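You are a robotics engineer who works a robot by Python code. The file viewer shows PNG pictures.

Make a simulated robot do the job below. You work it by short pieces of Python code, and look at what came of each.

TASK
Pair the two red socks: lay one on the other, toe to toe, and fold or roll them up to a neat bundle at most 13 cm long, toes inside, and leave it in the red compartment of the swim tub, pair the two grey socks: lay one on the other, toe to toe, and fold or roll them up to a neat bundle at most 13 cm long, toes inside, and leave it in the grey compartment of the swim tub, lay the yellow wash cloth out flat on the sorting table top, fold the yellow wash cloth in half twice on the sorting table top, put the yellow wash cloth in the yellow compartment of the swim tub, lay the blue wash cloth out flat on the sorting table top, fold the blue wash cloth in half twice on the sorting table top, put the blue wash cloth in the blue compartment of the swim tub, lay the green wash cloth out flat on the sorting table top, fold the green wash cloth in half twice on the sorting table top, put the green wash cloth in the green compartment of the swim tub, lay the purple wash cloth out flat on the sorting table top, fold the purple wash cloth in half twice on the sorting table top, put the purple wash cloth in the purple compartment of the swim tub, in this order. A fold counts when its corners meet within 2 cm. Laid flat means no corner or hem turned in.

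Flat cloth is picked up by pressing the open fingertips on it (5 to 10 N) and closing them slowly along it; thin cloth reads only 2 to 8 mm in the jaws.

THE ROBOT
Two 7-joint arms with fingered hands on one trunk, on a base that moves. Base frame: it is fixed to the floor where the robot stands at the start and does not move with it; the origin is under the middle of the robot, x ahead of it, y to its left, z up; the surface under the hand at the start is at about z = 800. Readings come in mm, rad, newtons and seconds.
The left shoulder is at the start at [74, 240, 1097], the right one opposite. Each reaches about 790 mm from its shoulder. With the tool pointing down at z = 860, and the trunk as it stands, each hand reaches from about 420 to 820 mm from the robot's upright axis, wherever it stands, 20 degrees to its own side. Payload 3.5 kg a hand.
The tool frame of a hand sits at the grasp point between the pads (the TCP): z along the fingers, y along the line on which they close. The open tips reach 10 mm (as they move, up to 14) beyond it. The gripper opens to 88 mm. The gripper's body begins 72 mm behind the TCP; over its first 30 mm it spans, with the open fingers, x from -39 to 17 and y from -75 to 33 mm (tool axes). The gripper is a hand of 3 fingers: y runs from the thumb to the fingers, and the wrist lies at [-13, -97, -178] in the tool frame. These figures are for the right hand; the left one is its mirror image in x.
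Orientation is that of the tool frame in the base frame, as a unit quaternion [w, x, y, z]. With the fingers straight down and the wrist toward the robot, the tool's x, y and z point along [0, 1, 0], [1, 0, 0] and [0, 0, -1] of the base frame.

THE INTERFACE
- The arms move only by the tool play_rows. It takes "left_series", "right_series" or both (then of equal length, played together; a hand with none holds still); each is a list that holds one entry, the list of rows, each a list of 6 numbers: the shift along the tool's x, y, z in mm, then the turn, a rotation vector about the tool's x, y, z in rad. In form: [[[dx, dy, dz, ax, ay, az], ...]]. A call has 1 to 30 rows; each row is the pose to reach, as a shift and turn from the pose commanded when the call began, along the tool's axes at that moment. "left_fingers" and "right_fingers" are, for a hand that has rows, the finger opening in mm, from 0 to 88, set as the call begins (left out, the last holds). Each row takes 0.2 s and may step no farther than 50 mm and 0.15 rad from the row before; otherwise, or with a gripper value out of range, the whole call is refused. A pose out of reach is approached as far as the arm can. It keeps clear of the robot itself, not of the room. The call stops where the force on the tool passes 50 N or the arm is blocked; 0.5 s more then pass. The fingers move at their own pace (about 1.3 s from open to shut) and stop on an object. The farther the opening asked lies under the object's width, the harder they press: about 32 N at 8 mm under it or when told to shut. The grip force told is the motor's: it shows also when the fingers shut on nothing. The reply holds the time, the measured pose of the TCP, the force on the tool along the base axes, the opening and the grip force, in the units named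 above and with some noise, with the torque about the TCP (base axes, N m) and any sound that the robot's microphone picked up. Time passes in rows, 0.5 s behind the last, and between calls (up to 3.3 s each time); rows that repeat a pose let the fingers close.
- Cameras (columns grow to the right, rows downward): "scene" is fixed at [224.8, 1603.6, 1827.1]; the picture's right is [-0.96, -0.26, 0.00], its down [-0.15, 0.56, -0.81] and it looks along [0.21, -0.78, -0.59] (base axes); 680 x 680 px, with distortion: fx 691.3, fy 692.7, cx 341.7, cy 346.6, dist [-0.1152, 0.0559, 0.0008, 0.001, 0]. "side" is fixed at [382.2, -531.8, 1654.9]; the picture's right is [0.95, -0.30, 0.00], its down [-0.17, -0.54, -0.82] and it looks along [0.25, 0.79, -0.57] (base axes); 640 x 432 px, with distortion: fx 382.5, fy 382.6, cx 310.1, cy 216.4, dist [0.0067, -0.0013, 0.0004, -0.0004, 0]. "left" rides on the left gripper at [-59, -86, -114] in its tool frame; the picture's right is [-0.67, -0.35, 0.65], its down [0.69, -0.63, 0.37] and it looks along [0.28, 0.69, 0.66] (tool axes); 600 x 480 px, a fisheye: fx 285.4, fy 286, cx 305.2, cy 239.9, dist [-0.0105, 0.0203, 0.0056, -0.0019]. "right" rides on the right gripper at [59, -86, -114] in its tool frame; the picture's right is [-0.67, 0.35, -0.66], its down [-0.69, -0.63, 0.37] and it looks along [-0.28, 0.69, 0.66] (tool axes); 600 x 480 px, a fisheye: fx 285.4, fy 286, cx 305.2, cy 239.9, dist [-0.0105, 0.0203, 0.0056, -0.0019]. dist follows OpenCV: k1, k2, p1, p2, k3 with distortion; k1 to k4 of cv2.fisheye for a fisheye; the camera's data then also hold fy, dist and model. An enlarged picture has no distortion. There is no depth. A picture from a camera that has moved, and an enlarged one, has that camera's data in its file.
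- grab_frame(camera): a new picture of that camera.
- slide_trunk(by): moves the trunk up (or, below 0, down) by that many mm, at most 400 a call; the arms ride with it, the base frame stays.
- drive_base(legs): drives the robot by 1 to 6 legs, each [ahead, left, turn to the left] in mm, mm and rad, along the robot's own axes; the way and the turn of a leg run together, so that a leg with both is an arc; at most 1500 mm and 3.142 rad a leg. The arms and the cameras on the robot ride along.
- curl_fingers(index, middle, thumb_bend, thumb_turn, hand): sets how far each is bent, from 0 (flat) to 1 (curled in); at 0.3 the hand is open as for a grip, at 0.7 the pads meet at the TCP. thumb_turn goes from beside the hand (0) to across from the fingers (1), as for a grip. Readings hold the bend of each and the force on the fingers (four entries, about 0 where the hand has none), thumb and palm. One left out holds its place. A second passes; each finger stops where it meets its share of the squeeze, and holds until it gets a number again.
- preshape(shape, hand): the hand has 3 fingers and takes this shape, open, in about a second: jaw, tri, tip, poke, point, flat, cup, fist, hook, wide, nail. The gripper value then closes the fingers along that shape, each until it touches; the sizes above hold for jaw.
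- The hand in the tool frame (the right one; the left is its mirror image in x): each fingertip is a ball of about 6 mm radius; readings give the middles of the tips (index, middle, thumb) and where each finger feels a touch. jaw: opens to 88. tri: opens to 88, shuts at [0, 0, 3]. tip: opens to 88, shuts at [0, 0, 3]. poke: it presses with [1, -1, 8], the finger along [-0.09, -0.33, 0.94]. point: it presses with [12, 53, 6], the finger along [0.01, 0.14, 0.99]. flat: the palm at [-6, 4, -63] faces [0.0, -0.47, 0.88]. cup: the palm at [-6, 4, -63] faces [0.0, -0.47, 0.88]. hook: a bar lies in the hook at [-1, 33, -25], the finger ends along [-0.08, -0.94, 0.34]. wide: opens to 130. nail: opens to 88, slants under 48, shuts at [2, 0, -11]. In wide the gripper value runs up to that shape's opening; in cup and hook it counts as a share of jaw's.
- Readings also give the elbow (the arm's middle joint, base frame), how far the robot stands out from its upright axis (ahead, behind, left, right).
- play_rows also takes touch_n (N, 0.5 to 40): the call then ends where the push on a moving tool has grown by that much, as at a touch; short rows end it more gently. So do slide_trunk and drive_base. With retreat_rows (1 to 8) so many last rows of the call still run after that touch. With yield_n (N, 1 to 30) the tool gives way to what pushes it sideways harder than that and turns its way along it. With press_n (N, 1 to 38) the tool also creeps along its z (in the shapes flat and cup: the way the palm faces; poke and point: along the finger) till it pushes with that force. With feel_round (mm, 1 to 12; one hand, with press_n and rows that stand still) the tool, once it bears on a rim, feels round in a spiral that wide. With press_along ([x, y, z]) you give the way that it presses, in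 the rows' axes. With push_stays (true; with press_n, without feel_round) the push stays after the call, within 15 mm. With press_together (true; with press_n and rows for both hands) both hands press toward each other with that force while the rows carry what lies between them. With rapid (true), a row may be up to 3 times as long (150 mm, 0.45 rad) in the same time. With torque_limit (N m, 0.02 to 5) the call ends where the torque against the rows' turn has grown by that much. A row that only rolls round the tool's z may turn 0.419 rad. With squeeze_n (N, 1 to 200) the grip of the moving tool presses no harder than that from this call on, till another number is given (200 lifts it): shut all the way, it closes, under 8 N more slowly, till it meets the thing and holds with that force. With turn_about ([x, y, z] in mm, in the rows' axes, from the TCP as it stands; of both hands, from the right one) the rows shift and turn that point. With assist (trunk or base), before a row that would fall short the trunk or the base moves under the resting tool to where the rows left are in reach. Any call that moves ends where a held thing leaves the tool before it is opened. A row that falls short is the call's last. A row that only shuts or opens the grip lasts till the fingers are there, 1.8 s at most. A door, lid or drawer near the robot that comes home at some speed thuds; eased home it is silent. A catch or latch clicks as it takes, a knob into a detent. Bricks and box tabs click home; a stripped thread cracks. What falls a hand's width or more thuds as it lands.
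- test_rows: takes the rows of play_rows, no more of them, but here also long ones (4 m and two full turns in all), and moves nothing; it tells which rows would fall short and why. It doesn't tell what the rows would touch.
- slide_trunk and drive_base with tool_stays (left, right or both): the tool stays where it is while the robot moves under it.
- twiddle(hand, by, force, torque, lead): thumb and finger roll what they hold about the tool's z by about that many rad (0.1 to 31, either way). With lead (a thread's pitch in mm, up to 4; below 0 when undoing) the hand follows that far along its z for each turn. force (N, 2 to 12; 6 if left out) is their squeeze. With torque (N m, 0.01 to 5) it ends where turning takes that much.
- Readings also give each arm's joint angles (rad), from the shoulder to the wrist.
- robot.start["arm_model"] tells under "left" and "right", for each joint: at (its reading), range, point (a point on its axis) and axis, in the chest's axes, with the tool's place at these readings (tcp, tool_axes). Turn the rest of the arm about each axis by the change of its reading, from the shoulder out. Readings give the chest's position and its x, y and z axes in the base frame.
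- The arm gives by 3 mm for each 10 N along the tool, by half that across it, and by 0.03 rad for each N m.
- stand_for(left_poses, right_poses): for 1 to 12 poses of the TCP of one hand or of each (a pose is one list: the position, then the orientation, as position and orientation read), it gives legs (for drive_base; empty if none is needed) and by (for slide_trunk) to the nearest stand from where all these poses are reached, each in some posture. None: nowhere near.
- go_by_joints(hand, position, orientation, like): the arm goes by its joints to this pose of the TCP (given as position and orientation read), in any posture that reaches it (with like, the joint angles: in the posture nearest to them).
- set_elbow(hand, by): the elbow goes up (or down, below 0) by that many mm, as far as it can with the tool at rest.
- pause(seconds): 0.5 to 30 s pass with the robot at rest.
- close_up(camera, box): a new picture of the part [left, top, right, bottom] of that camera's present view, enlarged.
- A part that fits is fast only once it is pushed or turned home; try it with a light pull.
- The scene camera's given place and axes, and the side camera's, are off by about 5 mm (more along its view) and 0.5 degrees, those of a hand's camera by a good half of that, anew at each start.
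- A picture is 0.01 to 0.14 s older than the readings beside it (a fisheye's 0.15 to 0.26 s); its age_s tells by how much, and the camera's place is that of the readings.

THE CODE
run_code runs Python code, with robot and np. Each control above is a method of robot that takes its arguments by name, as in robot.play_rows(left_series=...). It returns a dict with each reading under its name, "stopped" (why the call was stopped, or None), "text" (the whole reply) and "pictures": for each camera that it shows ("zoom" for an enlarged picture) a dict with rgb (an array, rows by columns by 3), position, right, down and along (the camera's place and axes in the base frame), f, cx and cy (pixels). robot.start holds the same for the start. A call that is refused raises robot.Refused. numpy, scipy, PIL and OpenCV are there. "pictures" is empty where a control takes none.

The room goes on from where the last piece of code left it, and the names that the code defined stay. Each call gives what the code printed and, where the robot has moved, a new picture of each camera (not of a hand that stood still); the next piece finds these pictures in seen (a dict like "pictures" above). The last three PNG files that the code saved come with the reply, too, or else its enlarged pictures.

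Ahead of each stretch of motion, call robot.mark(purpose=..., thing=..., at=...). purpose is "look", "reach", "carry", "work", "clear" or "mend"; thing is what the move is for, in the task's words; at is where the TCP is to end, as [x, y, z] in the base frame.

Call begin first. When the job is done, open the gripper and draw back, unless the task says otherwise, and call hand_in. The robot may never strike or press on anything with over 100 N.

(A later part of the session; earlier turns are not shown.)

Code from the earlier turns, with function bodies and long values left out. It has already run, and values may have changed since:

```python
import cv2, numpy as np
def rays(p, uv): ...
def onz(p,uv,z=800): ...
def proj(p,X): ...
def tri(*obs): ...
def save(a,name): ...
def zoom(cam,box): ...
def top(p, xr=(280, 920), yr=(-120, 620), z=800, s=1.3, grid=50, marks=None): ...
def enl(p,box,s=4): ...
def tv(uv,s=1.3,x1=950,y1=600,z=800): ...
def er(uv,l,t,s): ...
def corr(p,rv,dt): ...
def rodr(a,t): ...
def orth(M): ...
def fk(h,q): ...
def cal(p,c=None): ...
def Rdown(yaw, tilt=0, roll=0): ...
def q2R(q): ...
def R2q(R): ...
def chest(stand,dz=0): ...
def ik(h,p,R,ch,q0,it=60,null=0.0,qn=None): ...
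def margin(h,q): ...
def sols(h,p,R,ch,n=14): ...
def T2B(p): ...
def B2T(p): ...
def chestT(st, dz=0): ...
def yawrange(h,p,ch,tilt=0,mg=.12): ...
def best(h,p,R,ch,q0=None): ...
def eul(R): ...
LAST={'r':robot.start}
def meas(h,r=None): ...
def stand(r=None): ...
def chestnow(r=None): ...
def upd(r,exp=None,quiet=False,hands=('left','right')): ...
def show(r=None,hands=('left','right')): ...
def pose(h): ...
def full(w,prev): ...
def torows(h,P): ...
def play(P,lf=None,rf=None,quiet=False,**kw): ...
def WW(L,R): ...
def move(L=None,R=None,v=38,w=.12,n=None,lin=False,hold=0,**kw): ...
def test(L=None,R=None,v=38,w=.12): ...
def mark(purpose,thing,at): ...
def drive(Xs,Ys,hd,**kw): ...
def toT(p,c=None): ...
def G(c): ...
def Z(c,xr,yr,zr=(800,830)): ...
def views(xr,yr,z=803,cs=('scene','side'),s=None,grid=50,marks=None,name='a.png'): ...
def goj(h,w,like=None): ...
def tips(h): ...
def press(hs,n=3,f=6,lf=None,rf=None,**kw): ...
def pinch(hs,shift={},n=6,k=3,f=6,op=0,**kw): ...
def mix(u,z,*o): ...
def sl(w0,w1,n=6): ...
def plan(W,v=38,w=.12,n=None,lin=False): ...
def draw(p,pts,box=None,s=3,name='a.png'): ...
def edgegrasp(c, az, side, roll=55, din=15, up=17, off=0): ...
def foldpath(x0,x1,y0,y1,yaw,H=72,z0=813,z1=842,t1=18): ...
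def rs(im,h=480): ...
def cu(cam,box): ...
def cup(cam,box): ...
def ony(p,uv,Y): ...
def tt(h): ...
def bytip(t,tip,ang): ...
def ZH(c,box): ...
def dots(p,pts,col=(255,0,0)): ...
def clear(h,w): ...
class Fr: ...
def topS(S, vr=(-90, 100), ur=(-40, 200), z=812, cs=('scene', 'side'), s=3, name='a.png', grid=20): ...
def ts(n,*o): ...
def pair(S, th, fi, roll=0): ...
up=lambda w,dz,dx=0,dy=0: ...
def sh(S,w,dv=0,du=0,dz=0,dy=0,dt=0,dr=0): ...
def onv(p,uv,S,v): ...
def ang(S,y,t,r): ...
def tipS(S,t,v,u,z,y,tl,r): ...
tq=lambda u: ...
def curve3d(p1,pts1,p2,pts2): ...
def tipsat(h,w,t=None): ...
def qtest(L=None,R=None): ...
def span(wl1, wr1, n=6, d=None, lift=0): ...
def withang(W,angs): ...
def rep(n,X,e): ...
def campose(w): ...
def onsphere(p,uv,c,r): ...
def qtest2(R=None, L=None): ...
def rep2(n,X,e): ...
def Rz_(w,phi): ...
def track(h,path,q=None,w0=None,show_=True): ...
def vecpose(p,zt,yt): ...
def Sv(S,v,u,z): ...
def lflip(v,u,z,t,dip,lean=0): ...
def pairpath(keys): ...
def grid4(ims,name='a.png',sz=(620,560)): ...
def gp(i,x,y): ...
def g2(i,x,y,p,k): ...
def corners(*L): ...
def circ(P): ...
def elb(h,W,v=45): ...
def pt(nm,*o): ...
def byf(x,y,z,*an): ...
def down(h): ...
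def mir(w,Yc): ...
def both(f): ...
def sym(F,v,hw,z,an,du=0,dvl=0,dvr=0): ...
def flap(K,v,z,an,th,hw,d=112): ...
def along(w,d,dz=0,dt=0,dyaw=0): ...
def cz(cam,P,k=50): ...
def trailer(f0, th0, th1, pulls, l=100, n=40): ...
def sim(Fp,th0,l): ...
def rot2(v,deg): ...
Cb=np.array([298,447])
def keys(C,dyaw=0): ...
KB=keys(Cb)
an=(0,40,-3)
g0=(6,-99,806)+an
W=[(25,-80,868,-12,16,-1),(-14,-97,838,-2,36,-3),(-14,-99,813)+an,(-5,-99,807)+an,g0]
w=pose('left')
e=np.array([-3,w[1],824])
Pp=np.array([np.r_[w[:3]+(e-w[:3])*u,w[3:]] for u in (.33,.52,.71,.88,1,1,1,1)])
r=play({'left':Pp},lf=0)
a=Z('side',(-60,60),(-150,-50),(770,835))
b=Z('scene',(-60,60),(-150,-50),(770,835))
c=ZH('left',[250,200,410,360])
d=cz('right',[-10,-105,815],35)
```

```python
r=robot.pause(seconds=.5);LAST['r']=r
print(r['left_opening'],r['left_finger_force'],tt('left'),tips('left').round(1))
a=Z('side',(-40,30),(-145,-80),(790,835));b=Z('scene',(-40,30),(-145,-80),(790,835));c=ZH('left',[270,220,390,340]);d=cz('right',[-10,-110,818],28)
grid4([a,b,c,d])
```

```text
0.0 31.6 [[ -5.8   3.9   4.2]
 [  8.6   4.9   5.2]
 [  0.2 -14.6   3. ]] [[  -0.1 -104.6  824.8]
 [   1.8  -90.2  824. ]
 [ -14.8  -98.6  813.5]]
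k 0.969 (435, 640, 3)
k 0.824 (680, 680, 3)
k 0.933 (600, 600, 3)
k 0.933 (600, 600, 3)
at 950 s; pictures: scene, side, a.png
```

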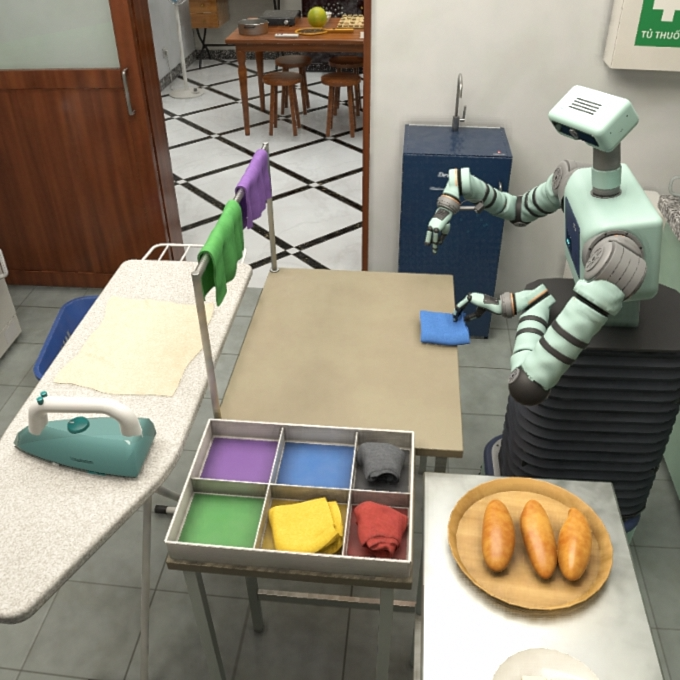

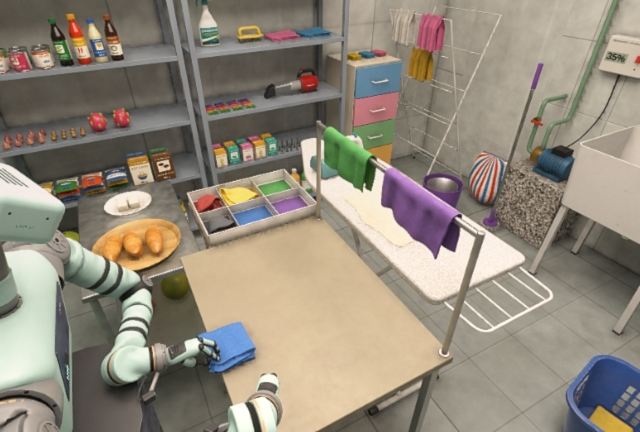

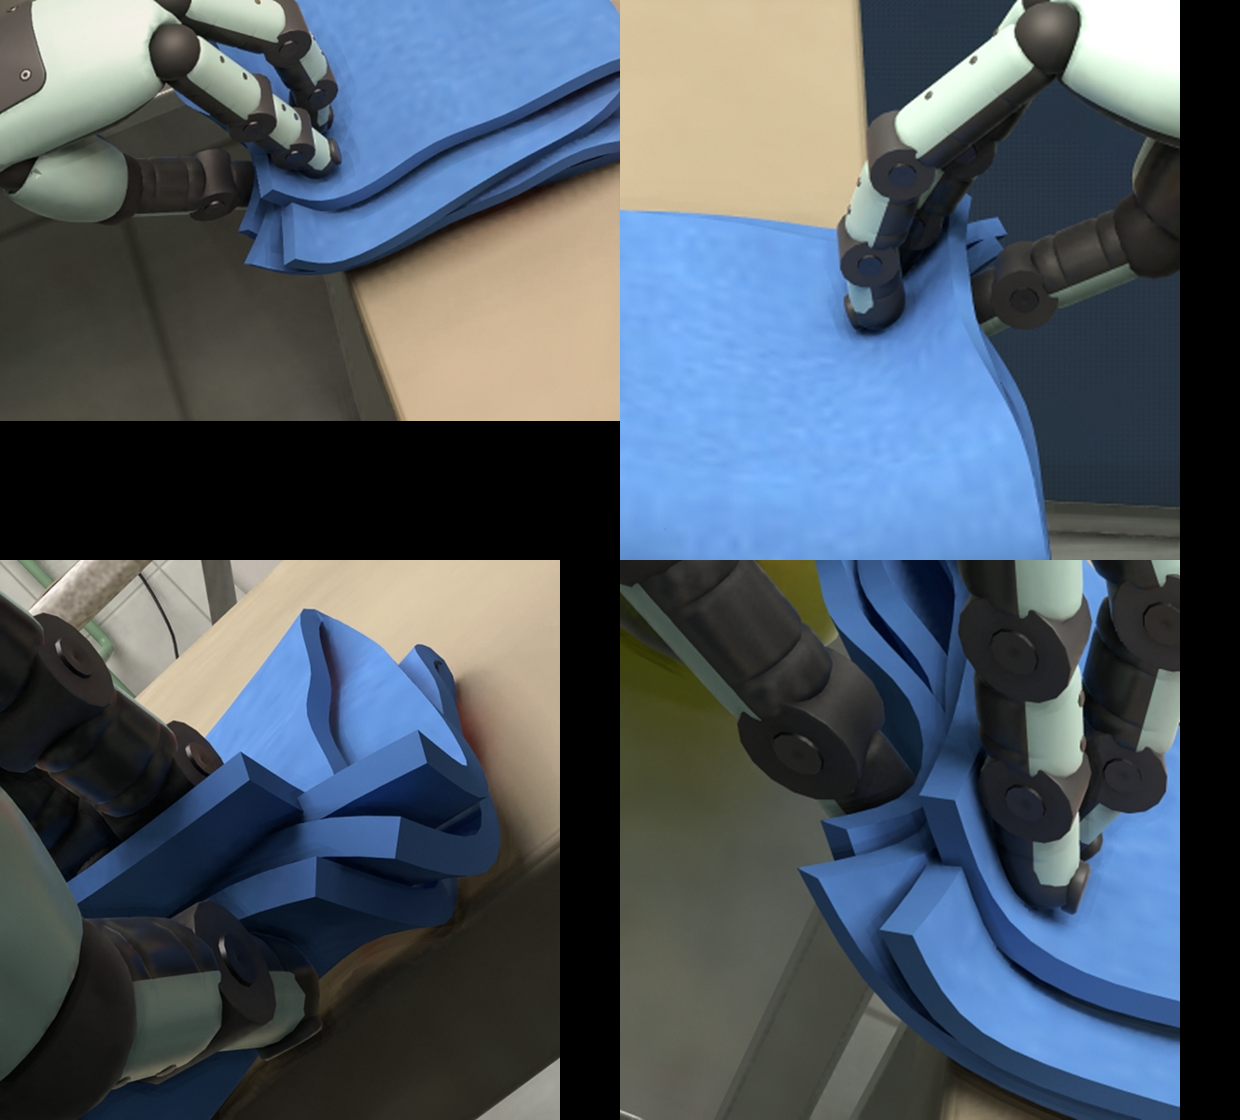

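```python
W=[(8,-92,850,1,37,-8),(35,-78,890,3,31,-20),(80,-52,932,8,22,-34),(135,-15,968,16,14,-45),(200,25,988,26,9,-50)]
print(qtest(L=W));E=elb('left',W)
mark('carry','blue wash cloth',KB[-1])
r=move(L=W,v=24)
print(tt('left'),r['left_elbow'])
a=Z('side',(120,280),(-50,110),(830,1000));b=Z('scene',(120,280),(-50,110),(830,1000));c=G('left');d=G('right')
grid4([a,b,c,d])
```

```text
every row is in reach
left elbow lowest [-288.  176.  811.    0.] end [-130.  247.  889.    0.] maxerr 0.0 q [ 0.7  0.5 -0.2  2.1  0.8 -1.5  1.8]
t 953.2 stopped: None
  L [199.6  25.2 988. ] [ 26.1   9.  -50.1] F [-1.6  0.1  0.4] open 0.0 grip 31.9 q [ 0.9  1.  -0.7  2.2  0.8 -1.3  2.3]
  > left joints allow a turn about the tool's z of: [5.934, -0.698]
[[ -5.8   2.4   3.6]
 [  8.6   3.9   4.9]
 [  3.3 -14.3   3.1]] [147.9, 518.5, 1021.1]
k 0.969 (435, 640, 3)
k 0.824 (680, 680, 3)
k 1.033 (480, 600, 3)
k 1.033 (480, 600, 3)
at 954 s; pictures: scene, left, side, a.png
```

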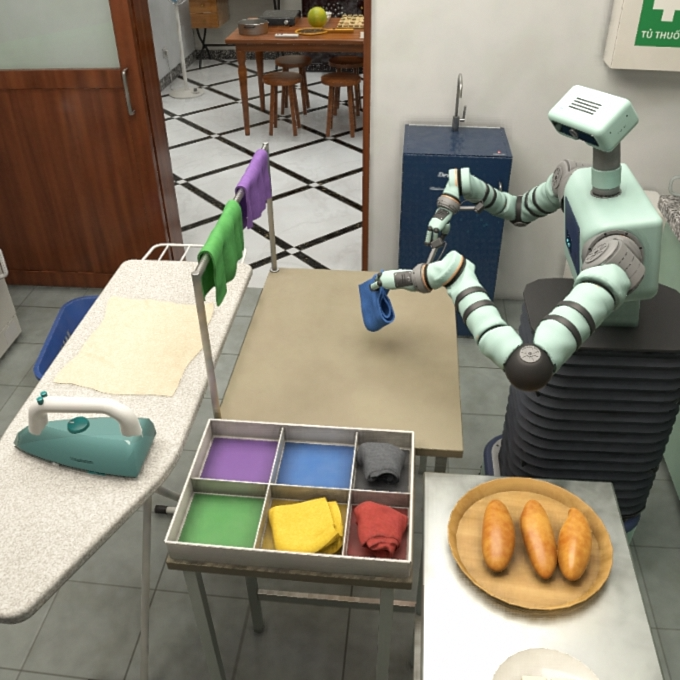

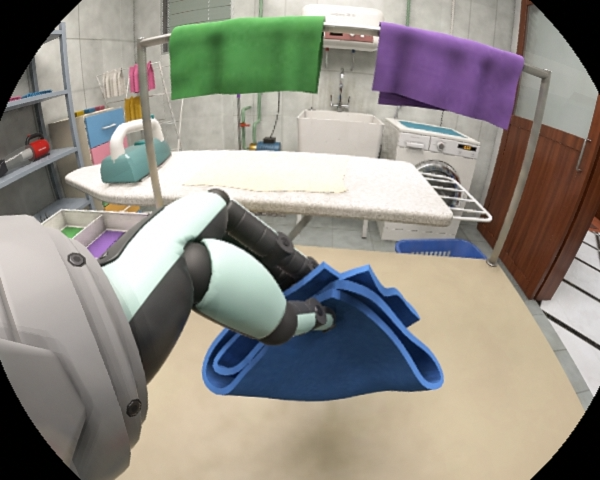

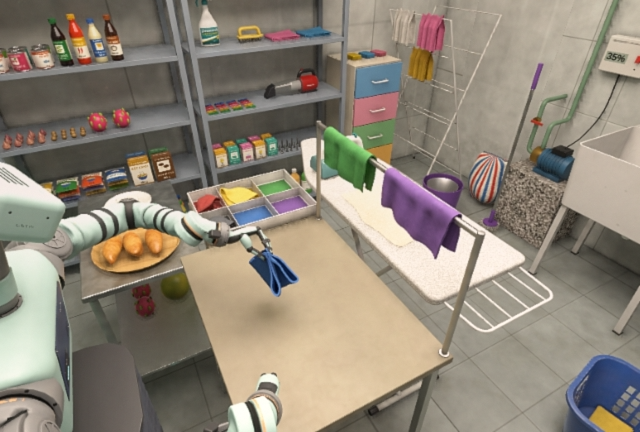

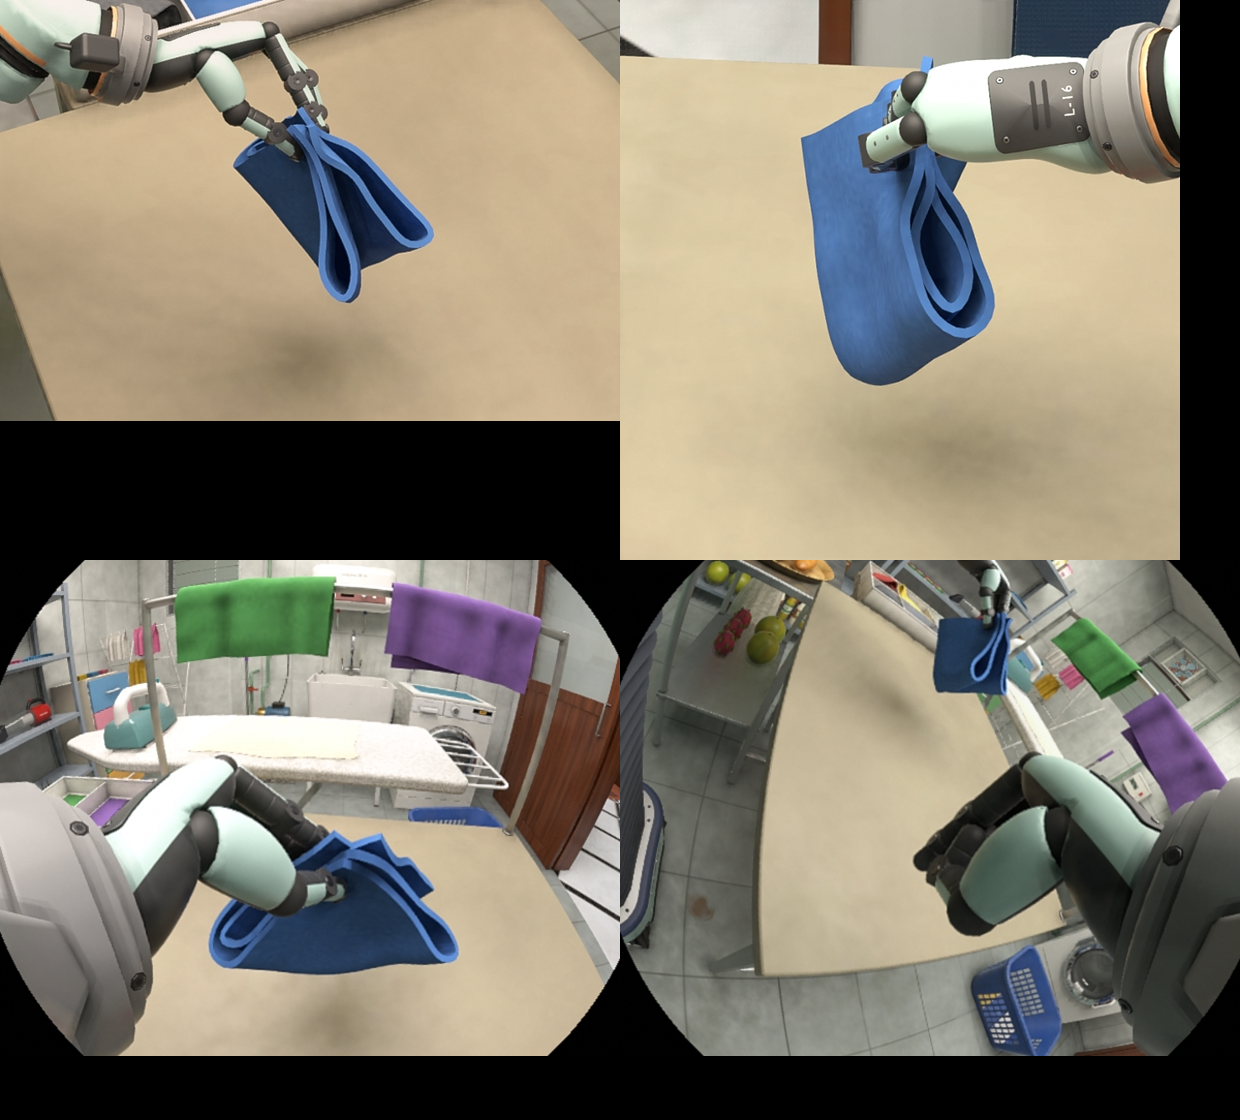

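```python
a=Z('side',(490,560),(40,320),(1030,1200));b=Z('scene',(490,560),(40,320),(1030,1200));c=ZH('left',[160,0,340,180]);d=cz('right',[520,180,1110],60)
gA=(a,b,c,d);grid4([a,b,c,d])
pA=(Z('side',(490,560),(-290,-10),(1030,1200)),Z('scene',(490,560),(-290,-10),(1030,1200)),ZH('left',[360,0,540,180]),cz('right',[520,-150,1110],80));grid4(pA,name='b.png')
```

```text
k 0.969 (435, 640, 3)
k 0.824 (680, 680, 3)
k 0.933 (600, 600, 3)
k 0.933 (600, 600, 3)
k 0.969 (435, 640, 3)
k 0.824 (680, 680, 3)
k 0.933 (600, 600, 3)
k 0.933 (600, 600, 3)
at 954 s; pictures: a.png, b.png
```

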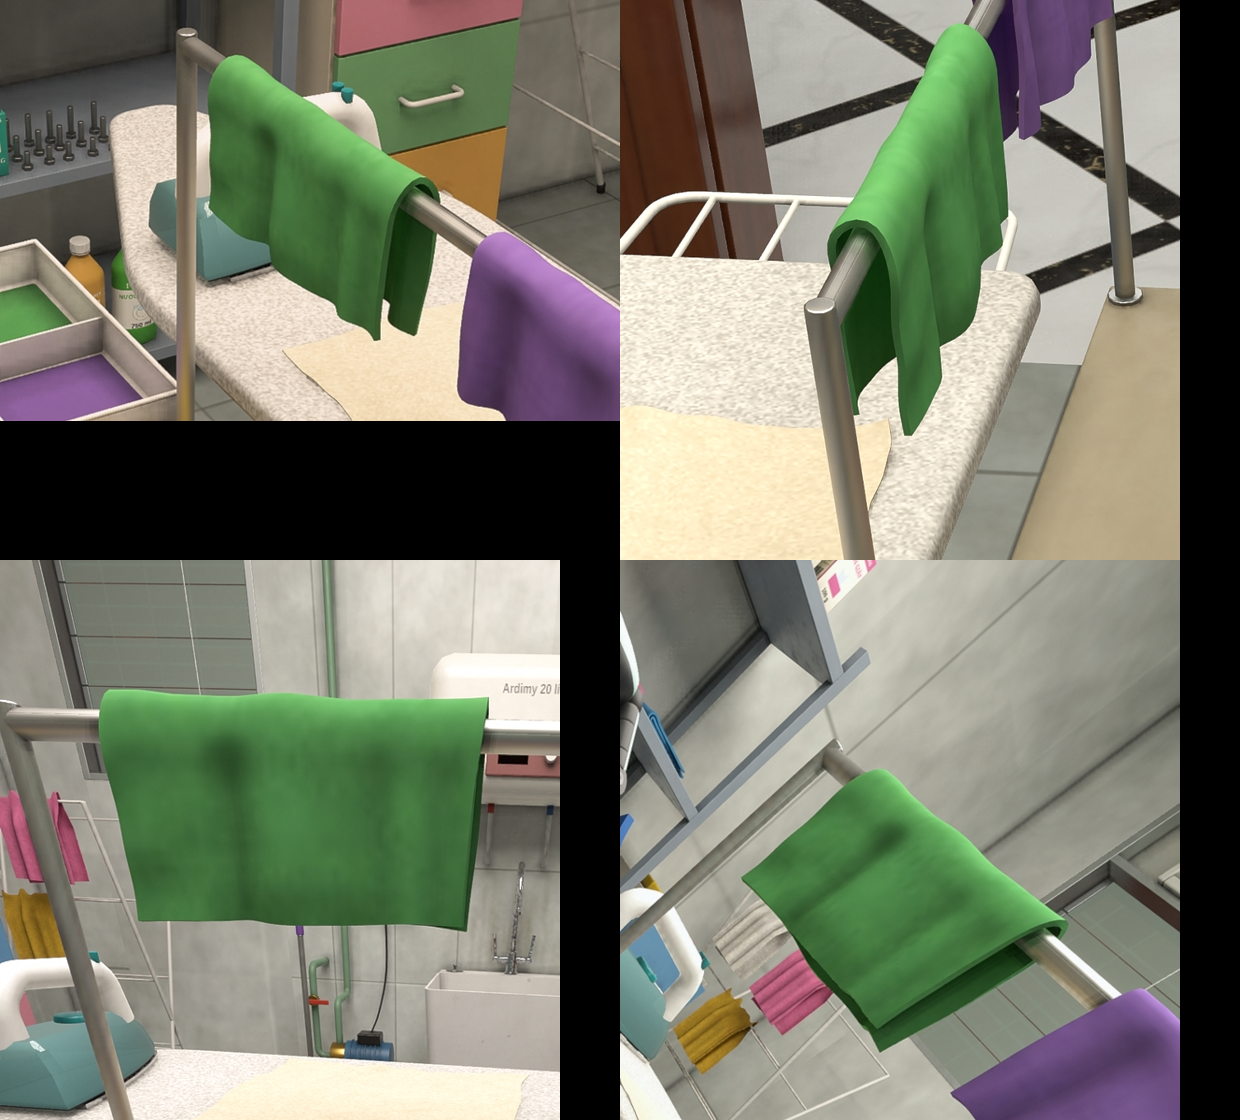

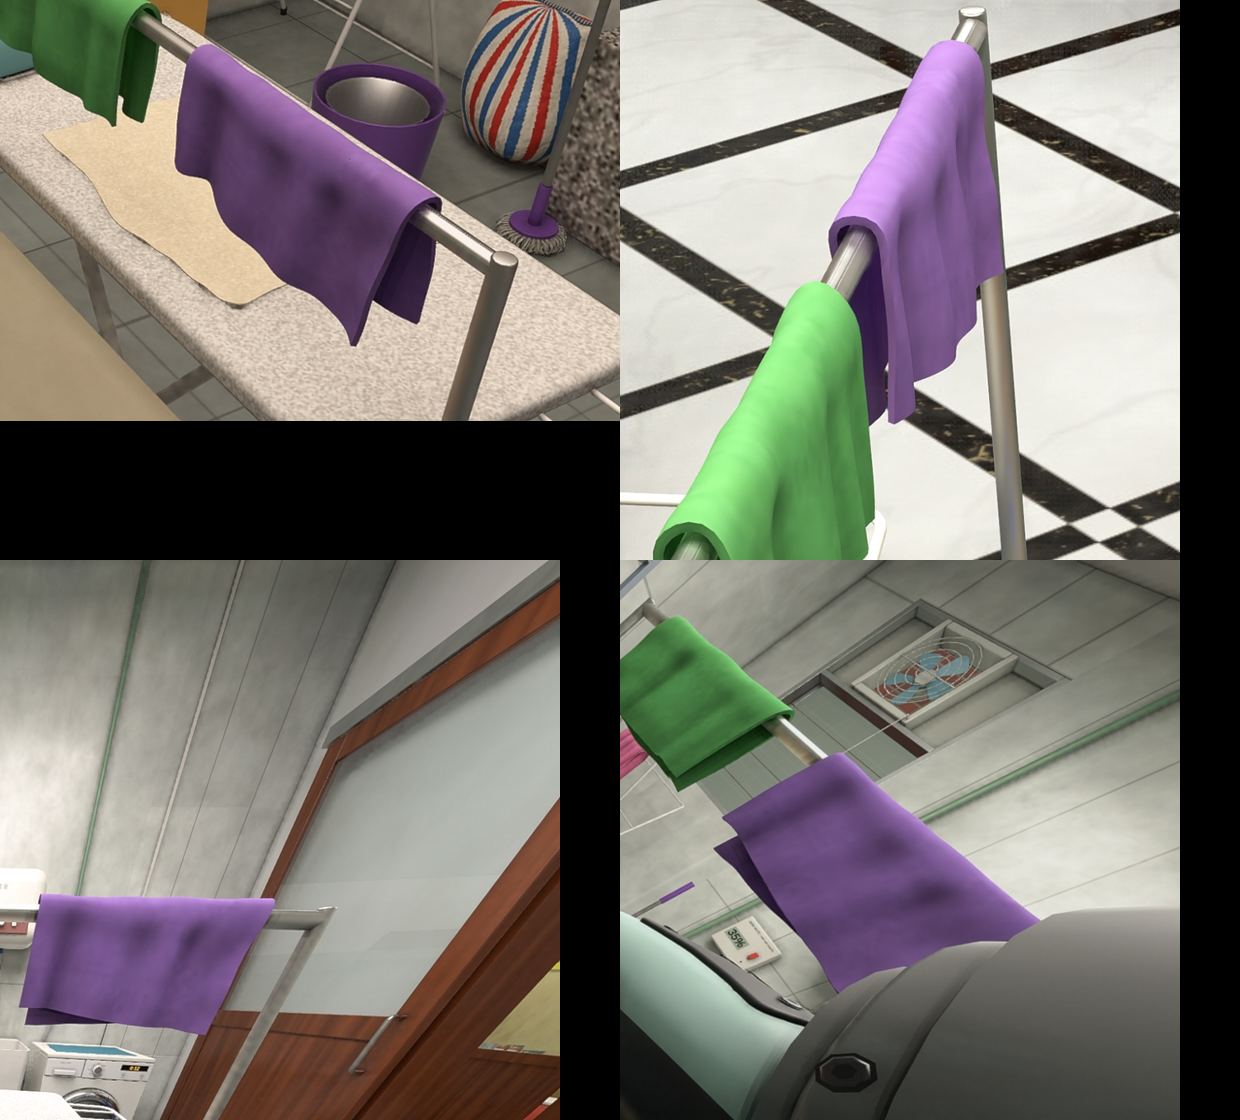

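```python
KS=[.969,.824,.933,.933];a,b,c,d=gA
GL=pt('G near-left',gp(0,210,210),gp(1,908,435),gp(2,139,920),gp(3,742,877))
GR=pt('G near-right',gp(0,377,340),gp(1,1007,218),gp(2,462,930),gp(3,876,1029))
pt('G far-right',gp(0,415,335),gp(3,880,1050));print('far-left',[onz(*gp(1,857,414),z).round() for z in(1060,1070,1080)])
pt('top right',gp(0,424,179),gp(2,489,698));pt('post L top',gp(0,187,33),gp(1,819,304))
a,b,c,d=pA
PL_=pt('P near-left',gp(0,177,165),gp(1,893,423),gp(2,20,1005),gp(3,722,817))
PR_=pt('P near-right',gp(0,354,346),gp(2,207,1033))
pt('P far-left',gp(2,25,1025),gp(3,714,847));print('P far-right',[onz(*gp(0,417,323),z).round() for z in(1060,1070,1080,1090)]);pt('post R top',gp(0,503,259),gp(1,972,12))
views((190,400),(340,560),z=846,grid=20,name='a.png')
```

```text
G near-left [ 511.  278. 1071.] [2.1, 1.5, 0.3, 1.1]
G near-right [ 509.   47. 1076.] [1.5, 0.7, 0.8, 1.9]
G far-right [ 537.   45. 1074.] [0.2, 0.2]
far-left [array([ 550.,  242., 1060.]), array([ 545.,  258., 1070.]), array([ 540.,  273., 1080.])]
top right [ 527.   38. 1195.] [1.1, 1.1]
post L top [ 526.  343. 1187.] [1.6, 1.6]
P near-left [ 514.  -36. 1087.] [3.3, 1.6, 2.7, 0.9]
P near-right [ 500. -263. 1069.] [0.7, 0.7]
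P far-left [ 538.  -50. 1066.] [0.7, 0.7]
P far-right [array([ 565., -259., 1060.]), array([ 555., -267., 1070.]), array([ 544., -275., 1080.]), array([ 534., -283., 1090.])]
post R top [ 525. -337. 1186.] [1.3, 1.3]
scale 3
at 954 s; pictures: a.png
```

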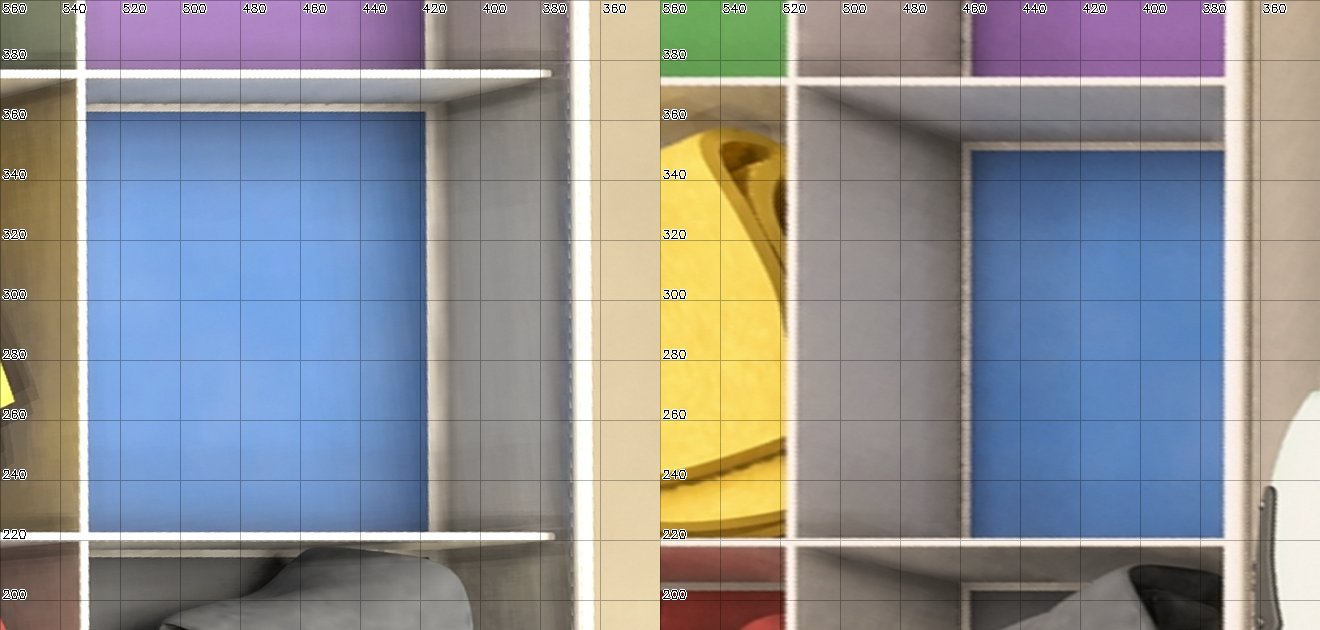

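```python
mark('carry','blue wash cloth',KB[0])
r=drive(-340,0,0)
h0=(322,462,992,30,8,-50)
W=[(285,300,1000,28,8,-50),h0]
print(qtest2(L=W+KB[1:]));E=elb('left',W+KB[1:])
r=move(L=W,v=30)
print(B2T(r['left_elbow']).round())
a=Z('side',(210,390),(360,540),(800,1000));b=Z('scene',(210,390),(360,540),(800,1000));c=G('left');d=cz('right',[310,460,920],70)
grid4([a,b,c,d])
```

```text
t 955.6 stopped: None
  L [236.5 132.7 988.2] [ 26.   9. -50.] F [-0.4  0.1 -0.9] open 0.0 grip 31.9 q [ 0.9  1.  -0.7  2.2  0.8 -1.3  2.3]
  R [  96.3 -200.5  902. ] [54.4 10.   0.2] F [0.9 0.  0. ] open 0.0 grip 0.0 q [ 0.4  0.8 -0.   2.2  1.7 -1.6  0.3]
stand [-332.6    3.     0.4]
every row is in reach
left elbow lowest [-167.  445.  909.    0.] end [-175.  454.  915.    0.] maxerr 0.0 q [ 0.4  0.8  0.   1.6  1.1 -0.8  0.1]
t 960.3 stopped: None
  L [322.4 460.5 993.1] [ 29.8   8.1 -50.1] F [ 1.   1.  -0.5] open 0.0 grip 31.5 q [ 0.8  1.4 -0.6  1.3  2.  -0.5  0.7]
  > left joints allow a turn about the tool's z of: [1.047, -1.745]
[-135.  518. 1093.]
k 0.969 (435, 640, 3)
k 0.824 (680, 680, 3)
k 1.033 (480, 600, 3)
k 0.933 (600, 600, 3)
at 960 s; pictures: scene, right, left, side, a.png
```

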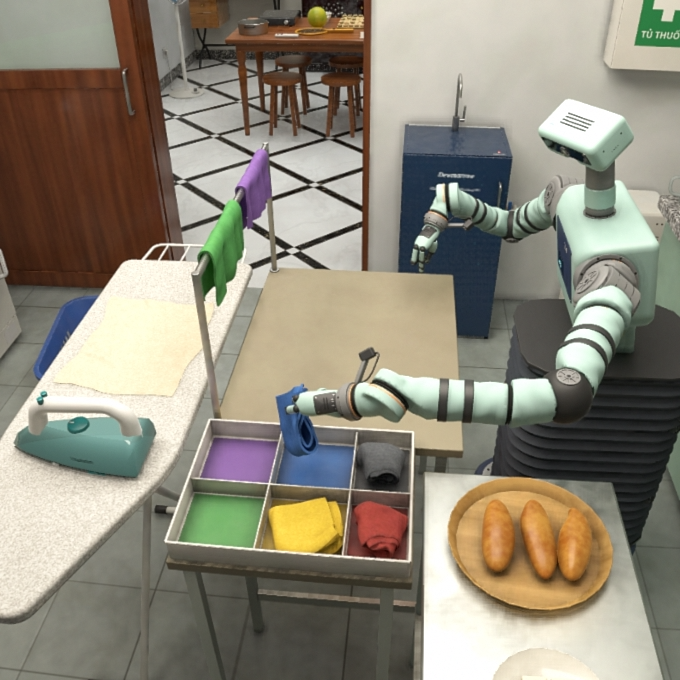

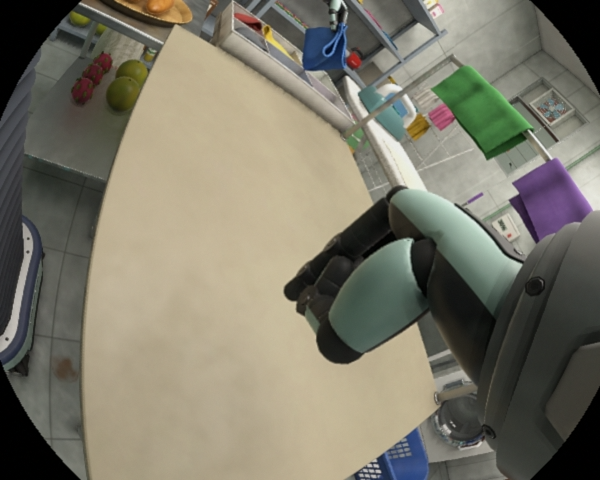

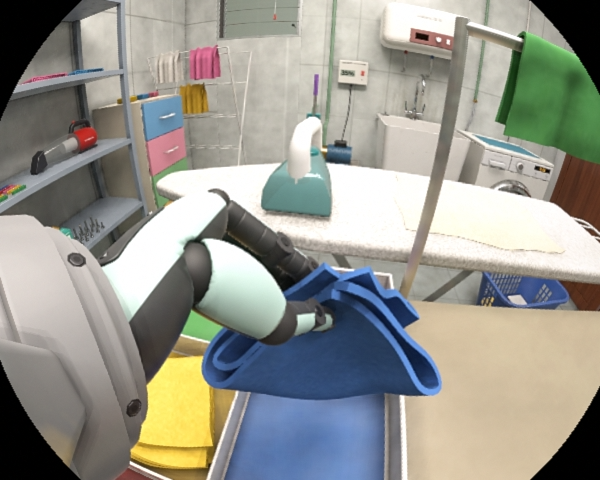

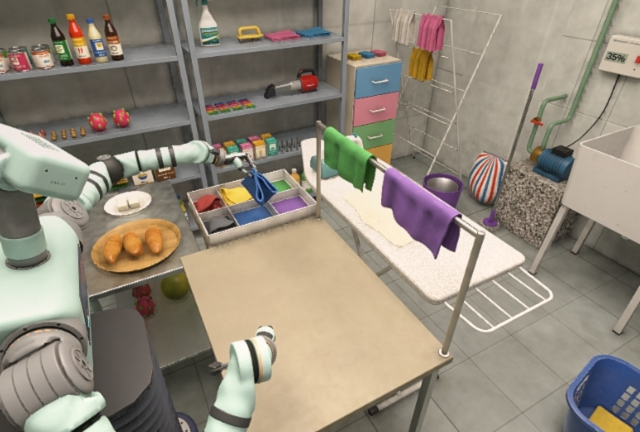

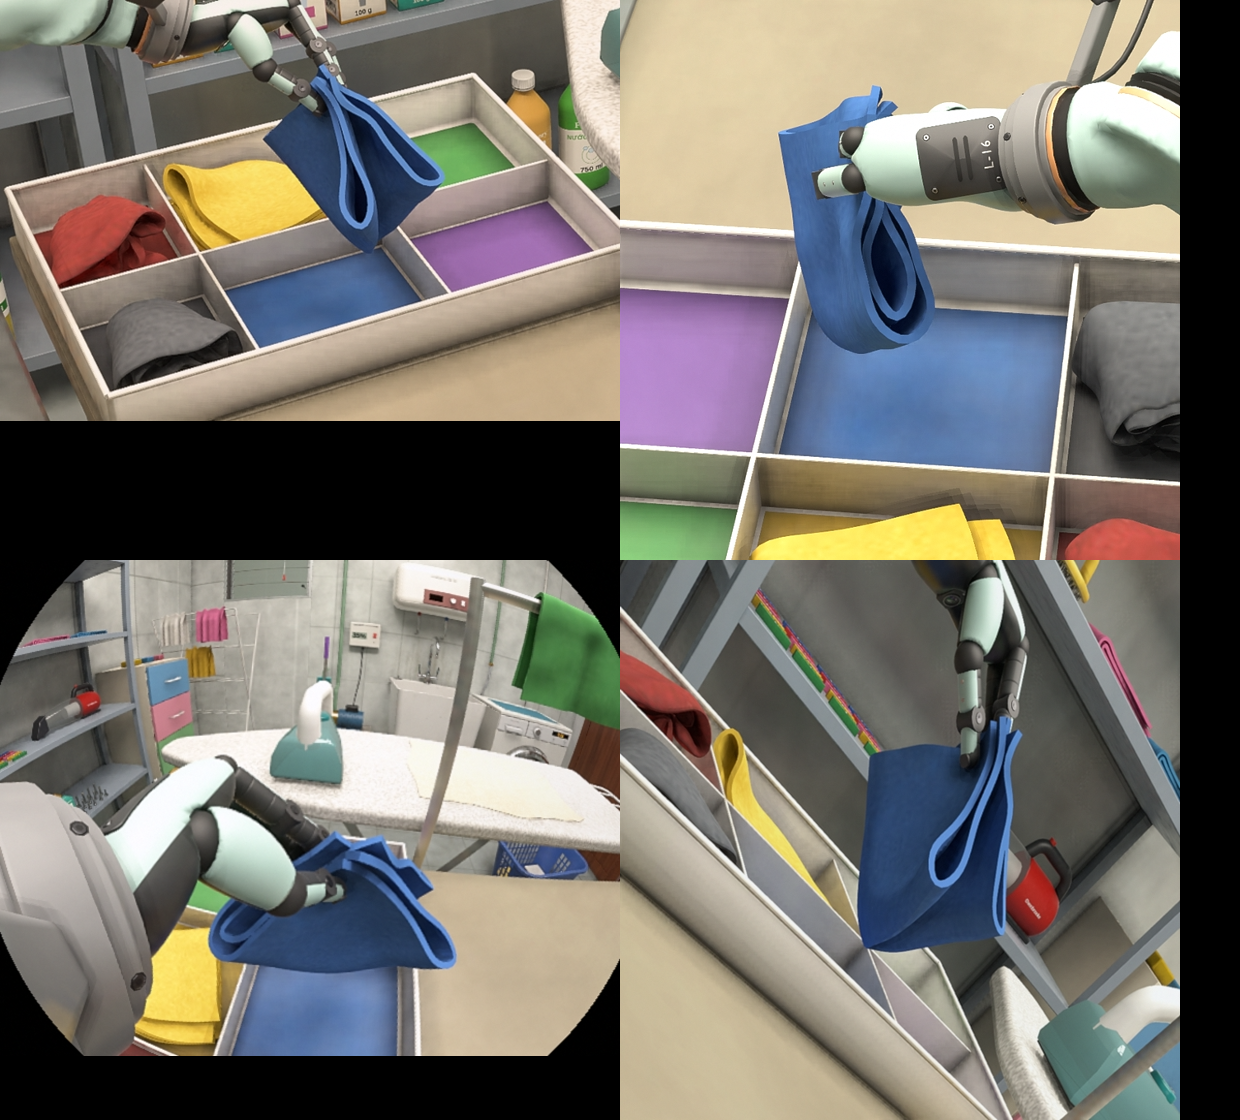

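```python
KS=[.969,.824,1.033,.933]
pt('tip',gp(0,372,250),gp(3,872,950));pt('bottom crease',gp(0,364,228),gp(3,938,884),gp(2,448,965));pt('flap crease',gp(0,440,180),gp(3,1000,932));pt('fold end',gp(0,265,140),gp(1,915,335),gp(2,222,962))
print(tips('left').round())
```

```text
tip [336. 433. 860.] [1.7, 1.7]
bottom crease [308. 368. 928.] [1.4, 3.8, 3.7]
flap crease [375. 381. 941.] [0.5, 0.5]
fold end [287. 519. 927.] [2.6, 3.8, 3.1]
[[327. 456. 996.]
 [327. 466. 984.]
 [311. 454. 986.]]
at 960 s; pictures: none, as the robot has not moved
```

```python
KB2=[(340,490,978,45,8,-44),(345,499,943,52,8,-41),(315,463,928,38,14,-34),(289,436,901,20,21,-23)]
KB3=[(273,421,873,3,26,-12),(265,413,849,-8,28,-3)]
print(qtest2(L=KB2+KB3))
mark('carry','blue wash cloth',KB3[-1])
r=move(L=KB2,v=16)
print(B2T(r['left_elbow']).round())
a=Z('side',(210,390),(360,540),(800,900));b=Z('scene',(210,390),(360,540),(800,900));c=G('left');d=cz('right',[310,460,870],60)
grid4([a,b,c,d])
```

```text
every row is in reach
t 963.3 stopped: None
  L [289.  437.2 899.2] [ 20.   20.9 -23.3] F [-0.1  1.  -0.3] open 0.0 grip 31.8 q [ 0.8  1.5 -0.9  1.6  0.7 -0.4  1.6]
  > left joints allow a turn about the tool's z of: [1.745, -1.571]
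[-147.  527. 1100.]
k 0.969 (435, 640, 3)
k 0.824 (680, 680, 3)
k 1.033 (480, 600, 3)
k 0.933 (600, 600, 3)
at 964 s; pictures: scene, left, side, a.png
```

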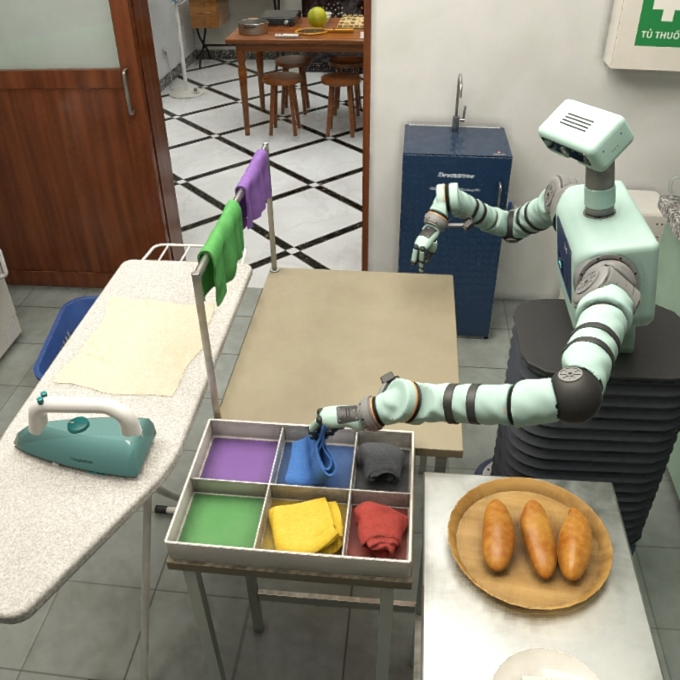

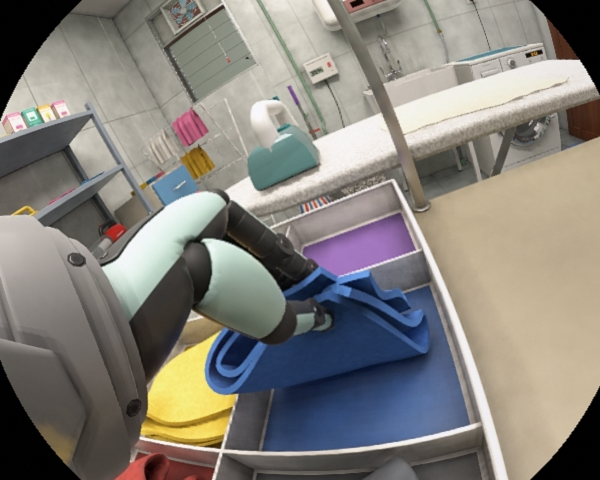

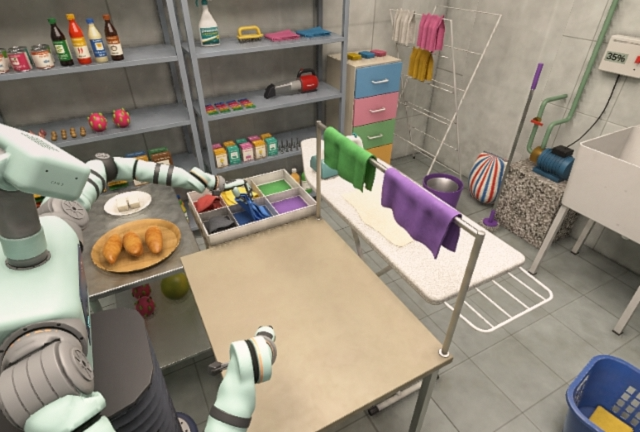

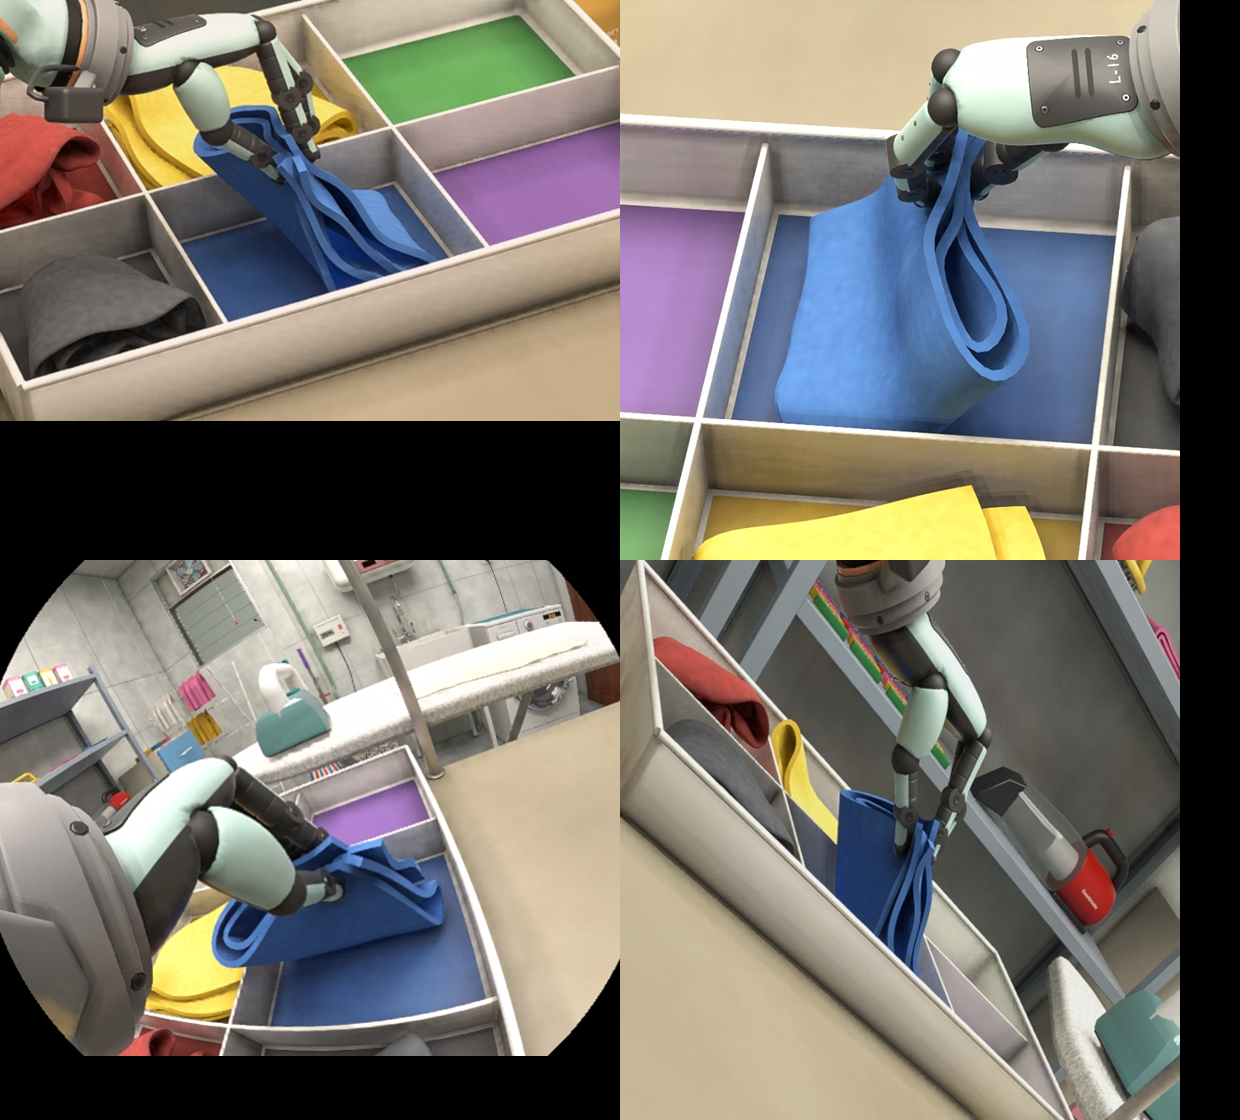

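```python
KB3=[(274,422,873,4,26,-12),(265,415,848,-5,28,-3)]
r=move(L=KB3,v=12)
print(tips('left').round())
a=Z('side',(210,390),(360,540),(800,870));b=Z('scene',(210,390),(360,540),(800,870));c=G('left');d=cz('right',[270,420,850],50)
grid4([a,b,c,d])
```

```text
t 965.4 stopped: None
  L [267.  414.6 848.7] [-4.9 27.9 -3. ] F [0.  0.2 0.4] open 0.0 grip 32.1 q [ 0.6  1.4 -0.8  1.7  0.3 -0.3  1.4]
  > left joints allow a turn about the tool's z of: [5.061, -3.142]
[[269. 408. 846.]
 [275. 423. 846.]
 [257. 418. 839.]]
k 0.969 (435, 640, 3)
k 0.824 (680, 680, 3)
k 1.033 (480, 600, 3)
k 0.933 (600, 600, 3)
at 965 s; pictures: scene, left, side, a.png
```

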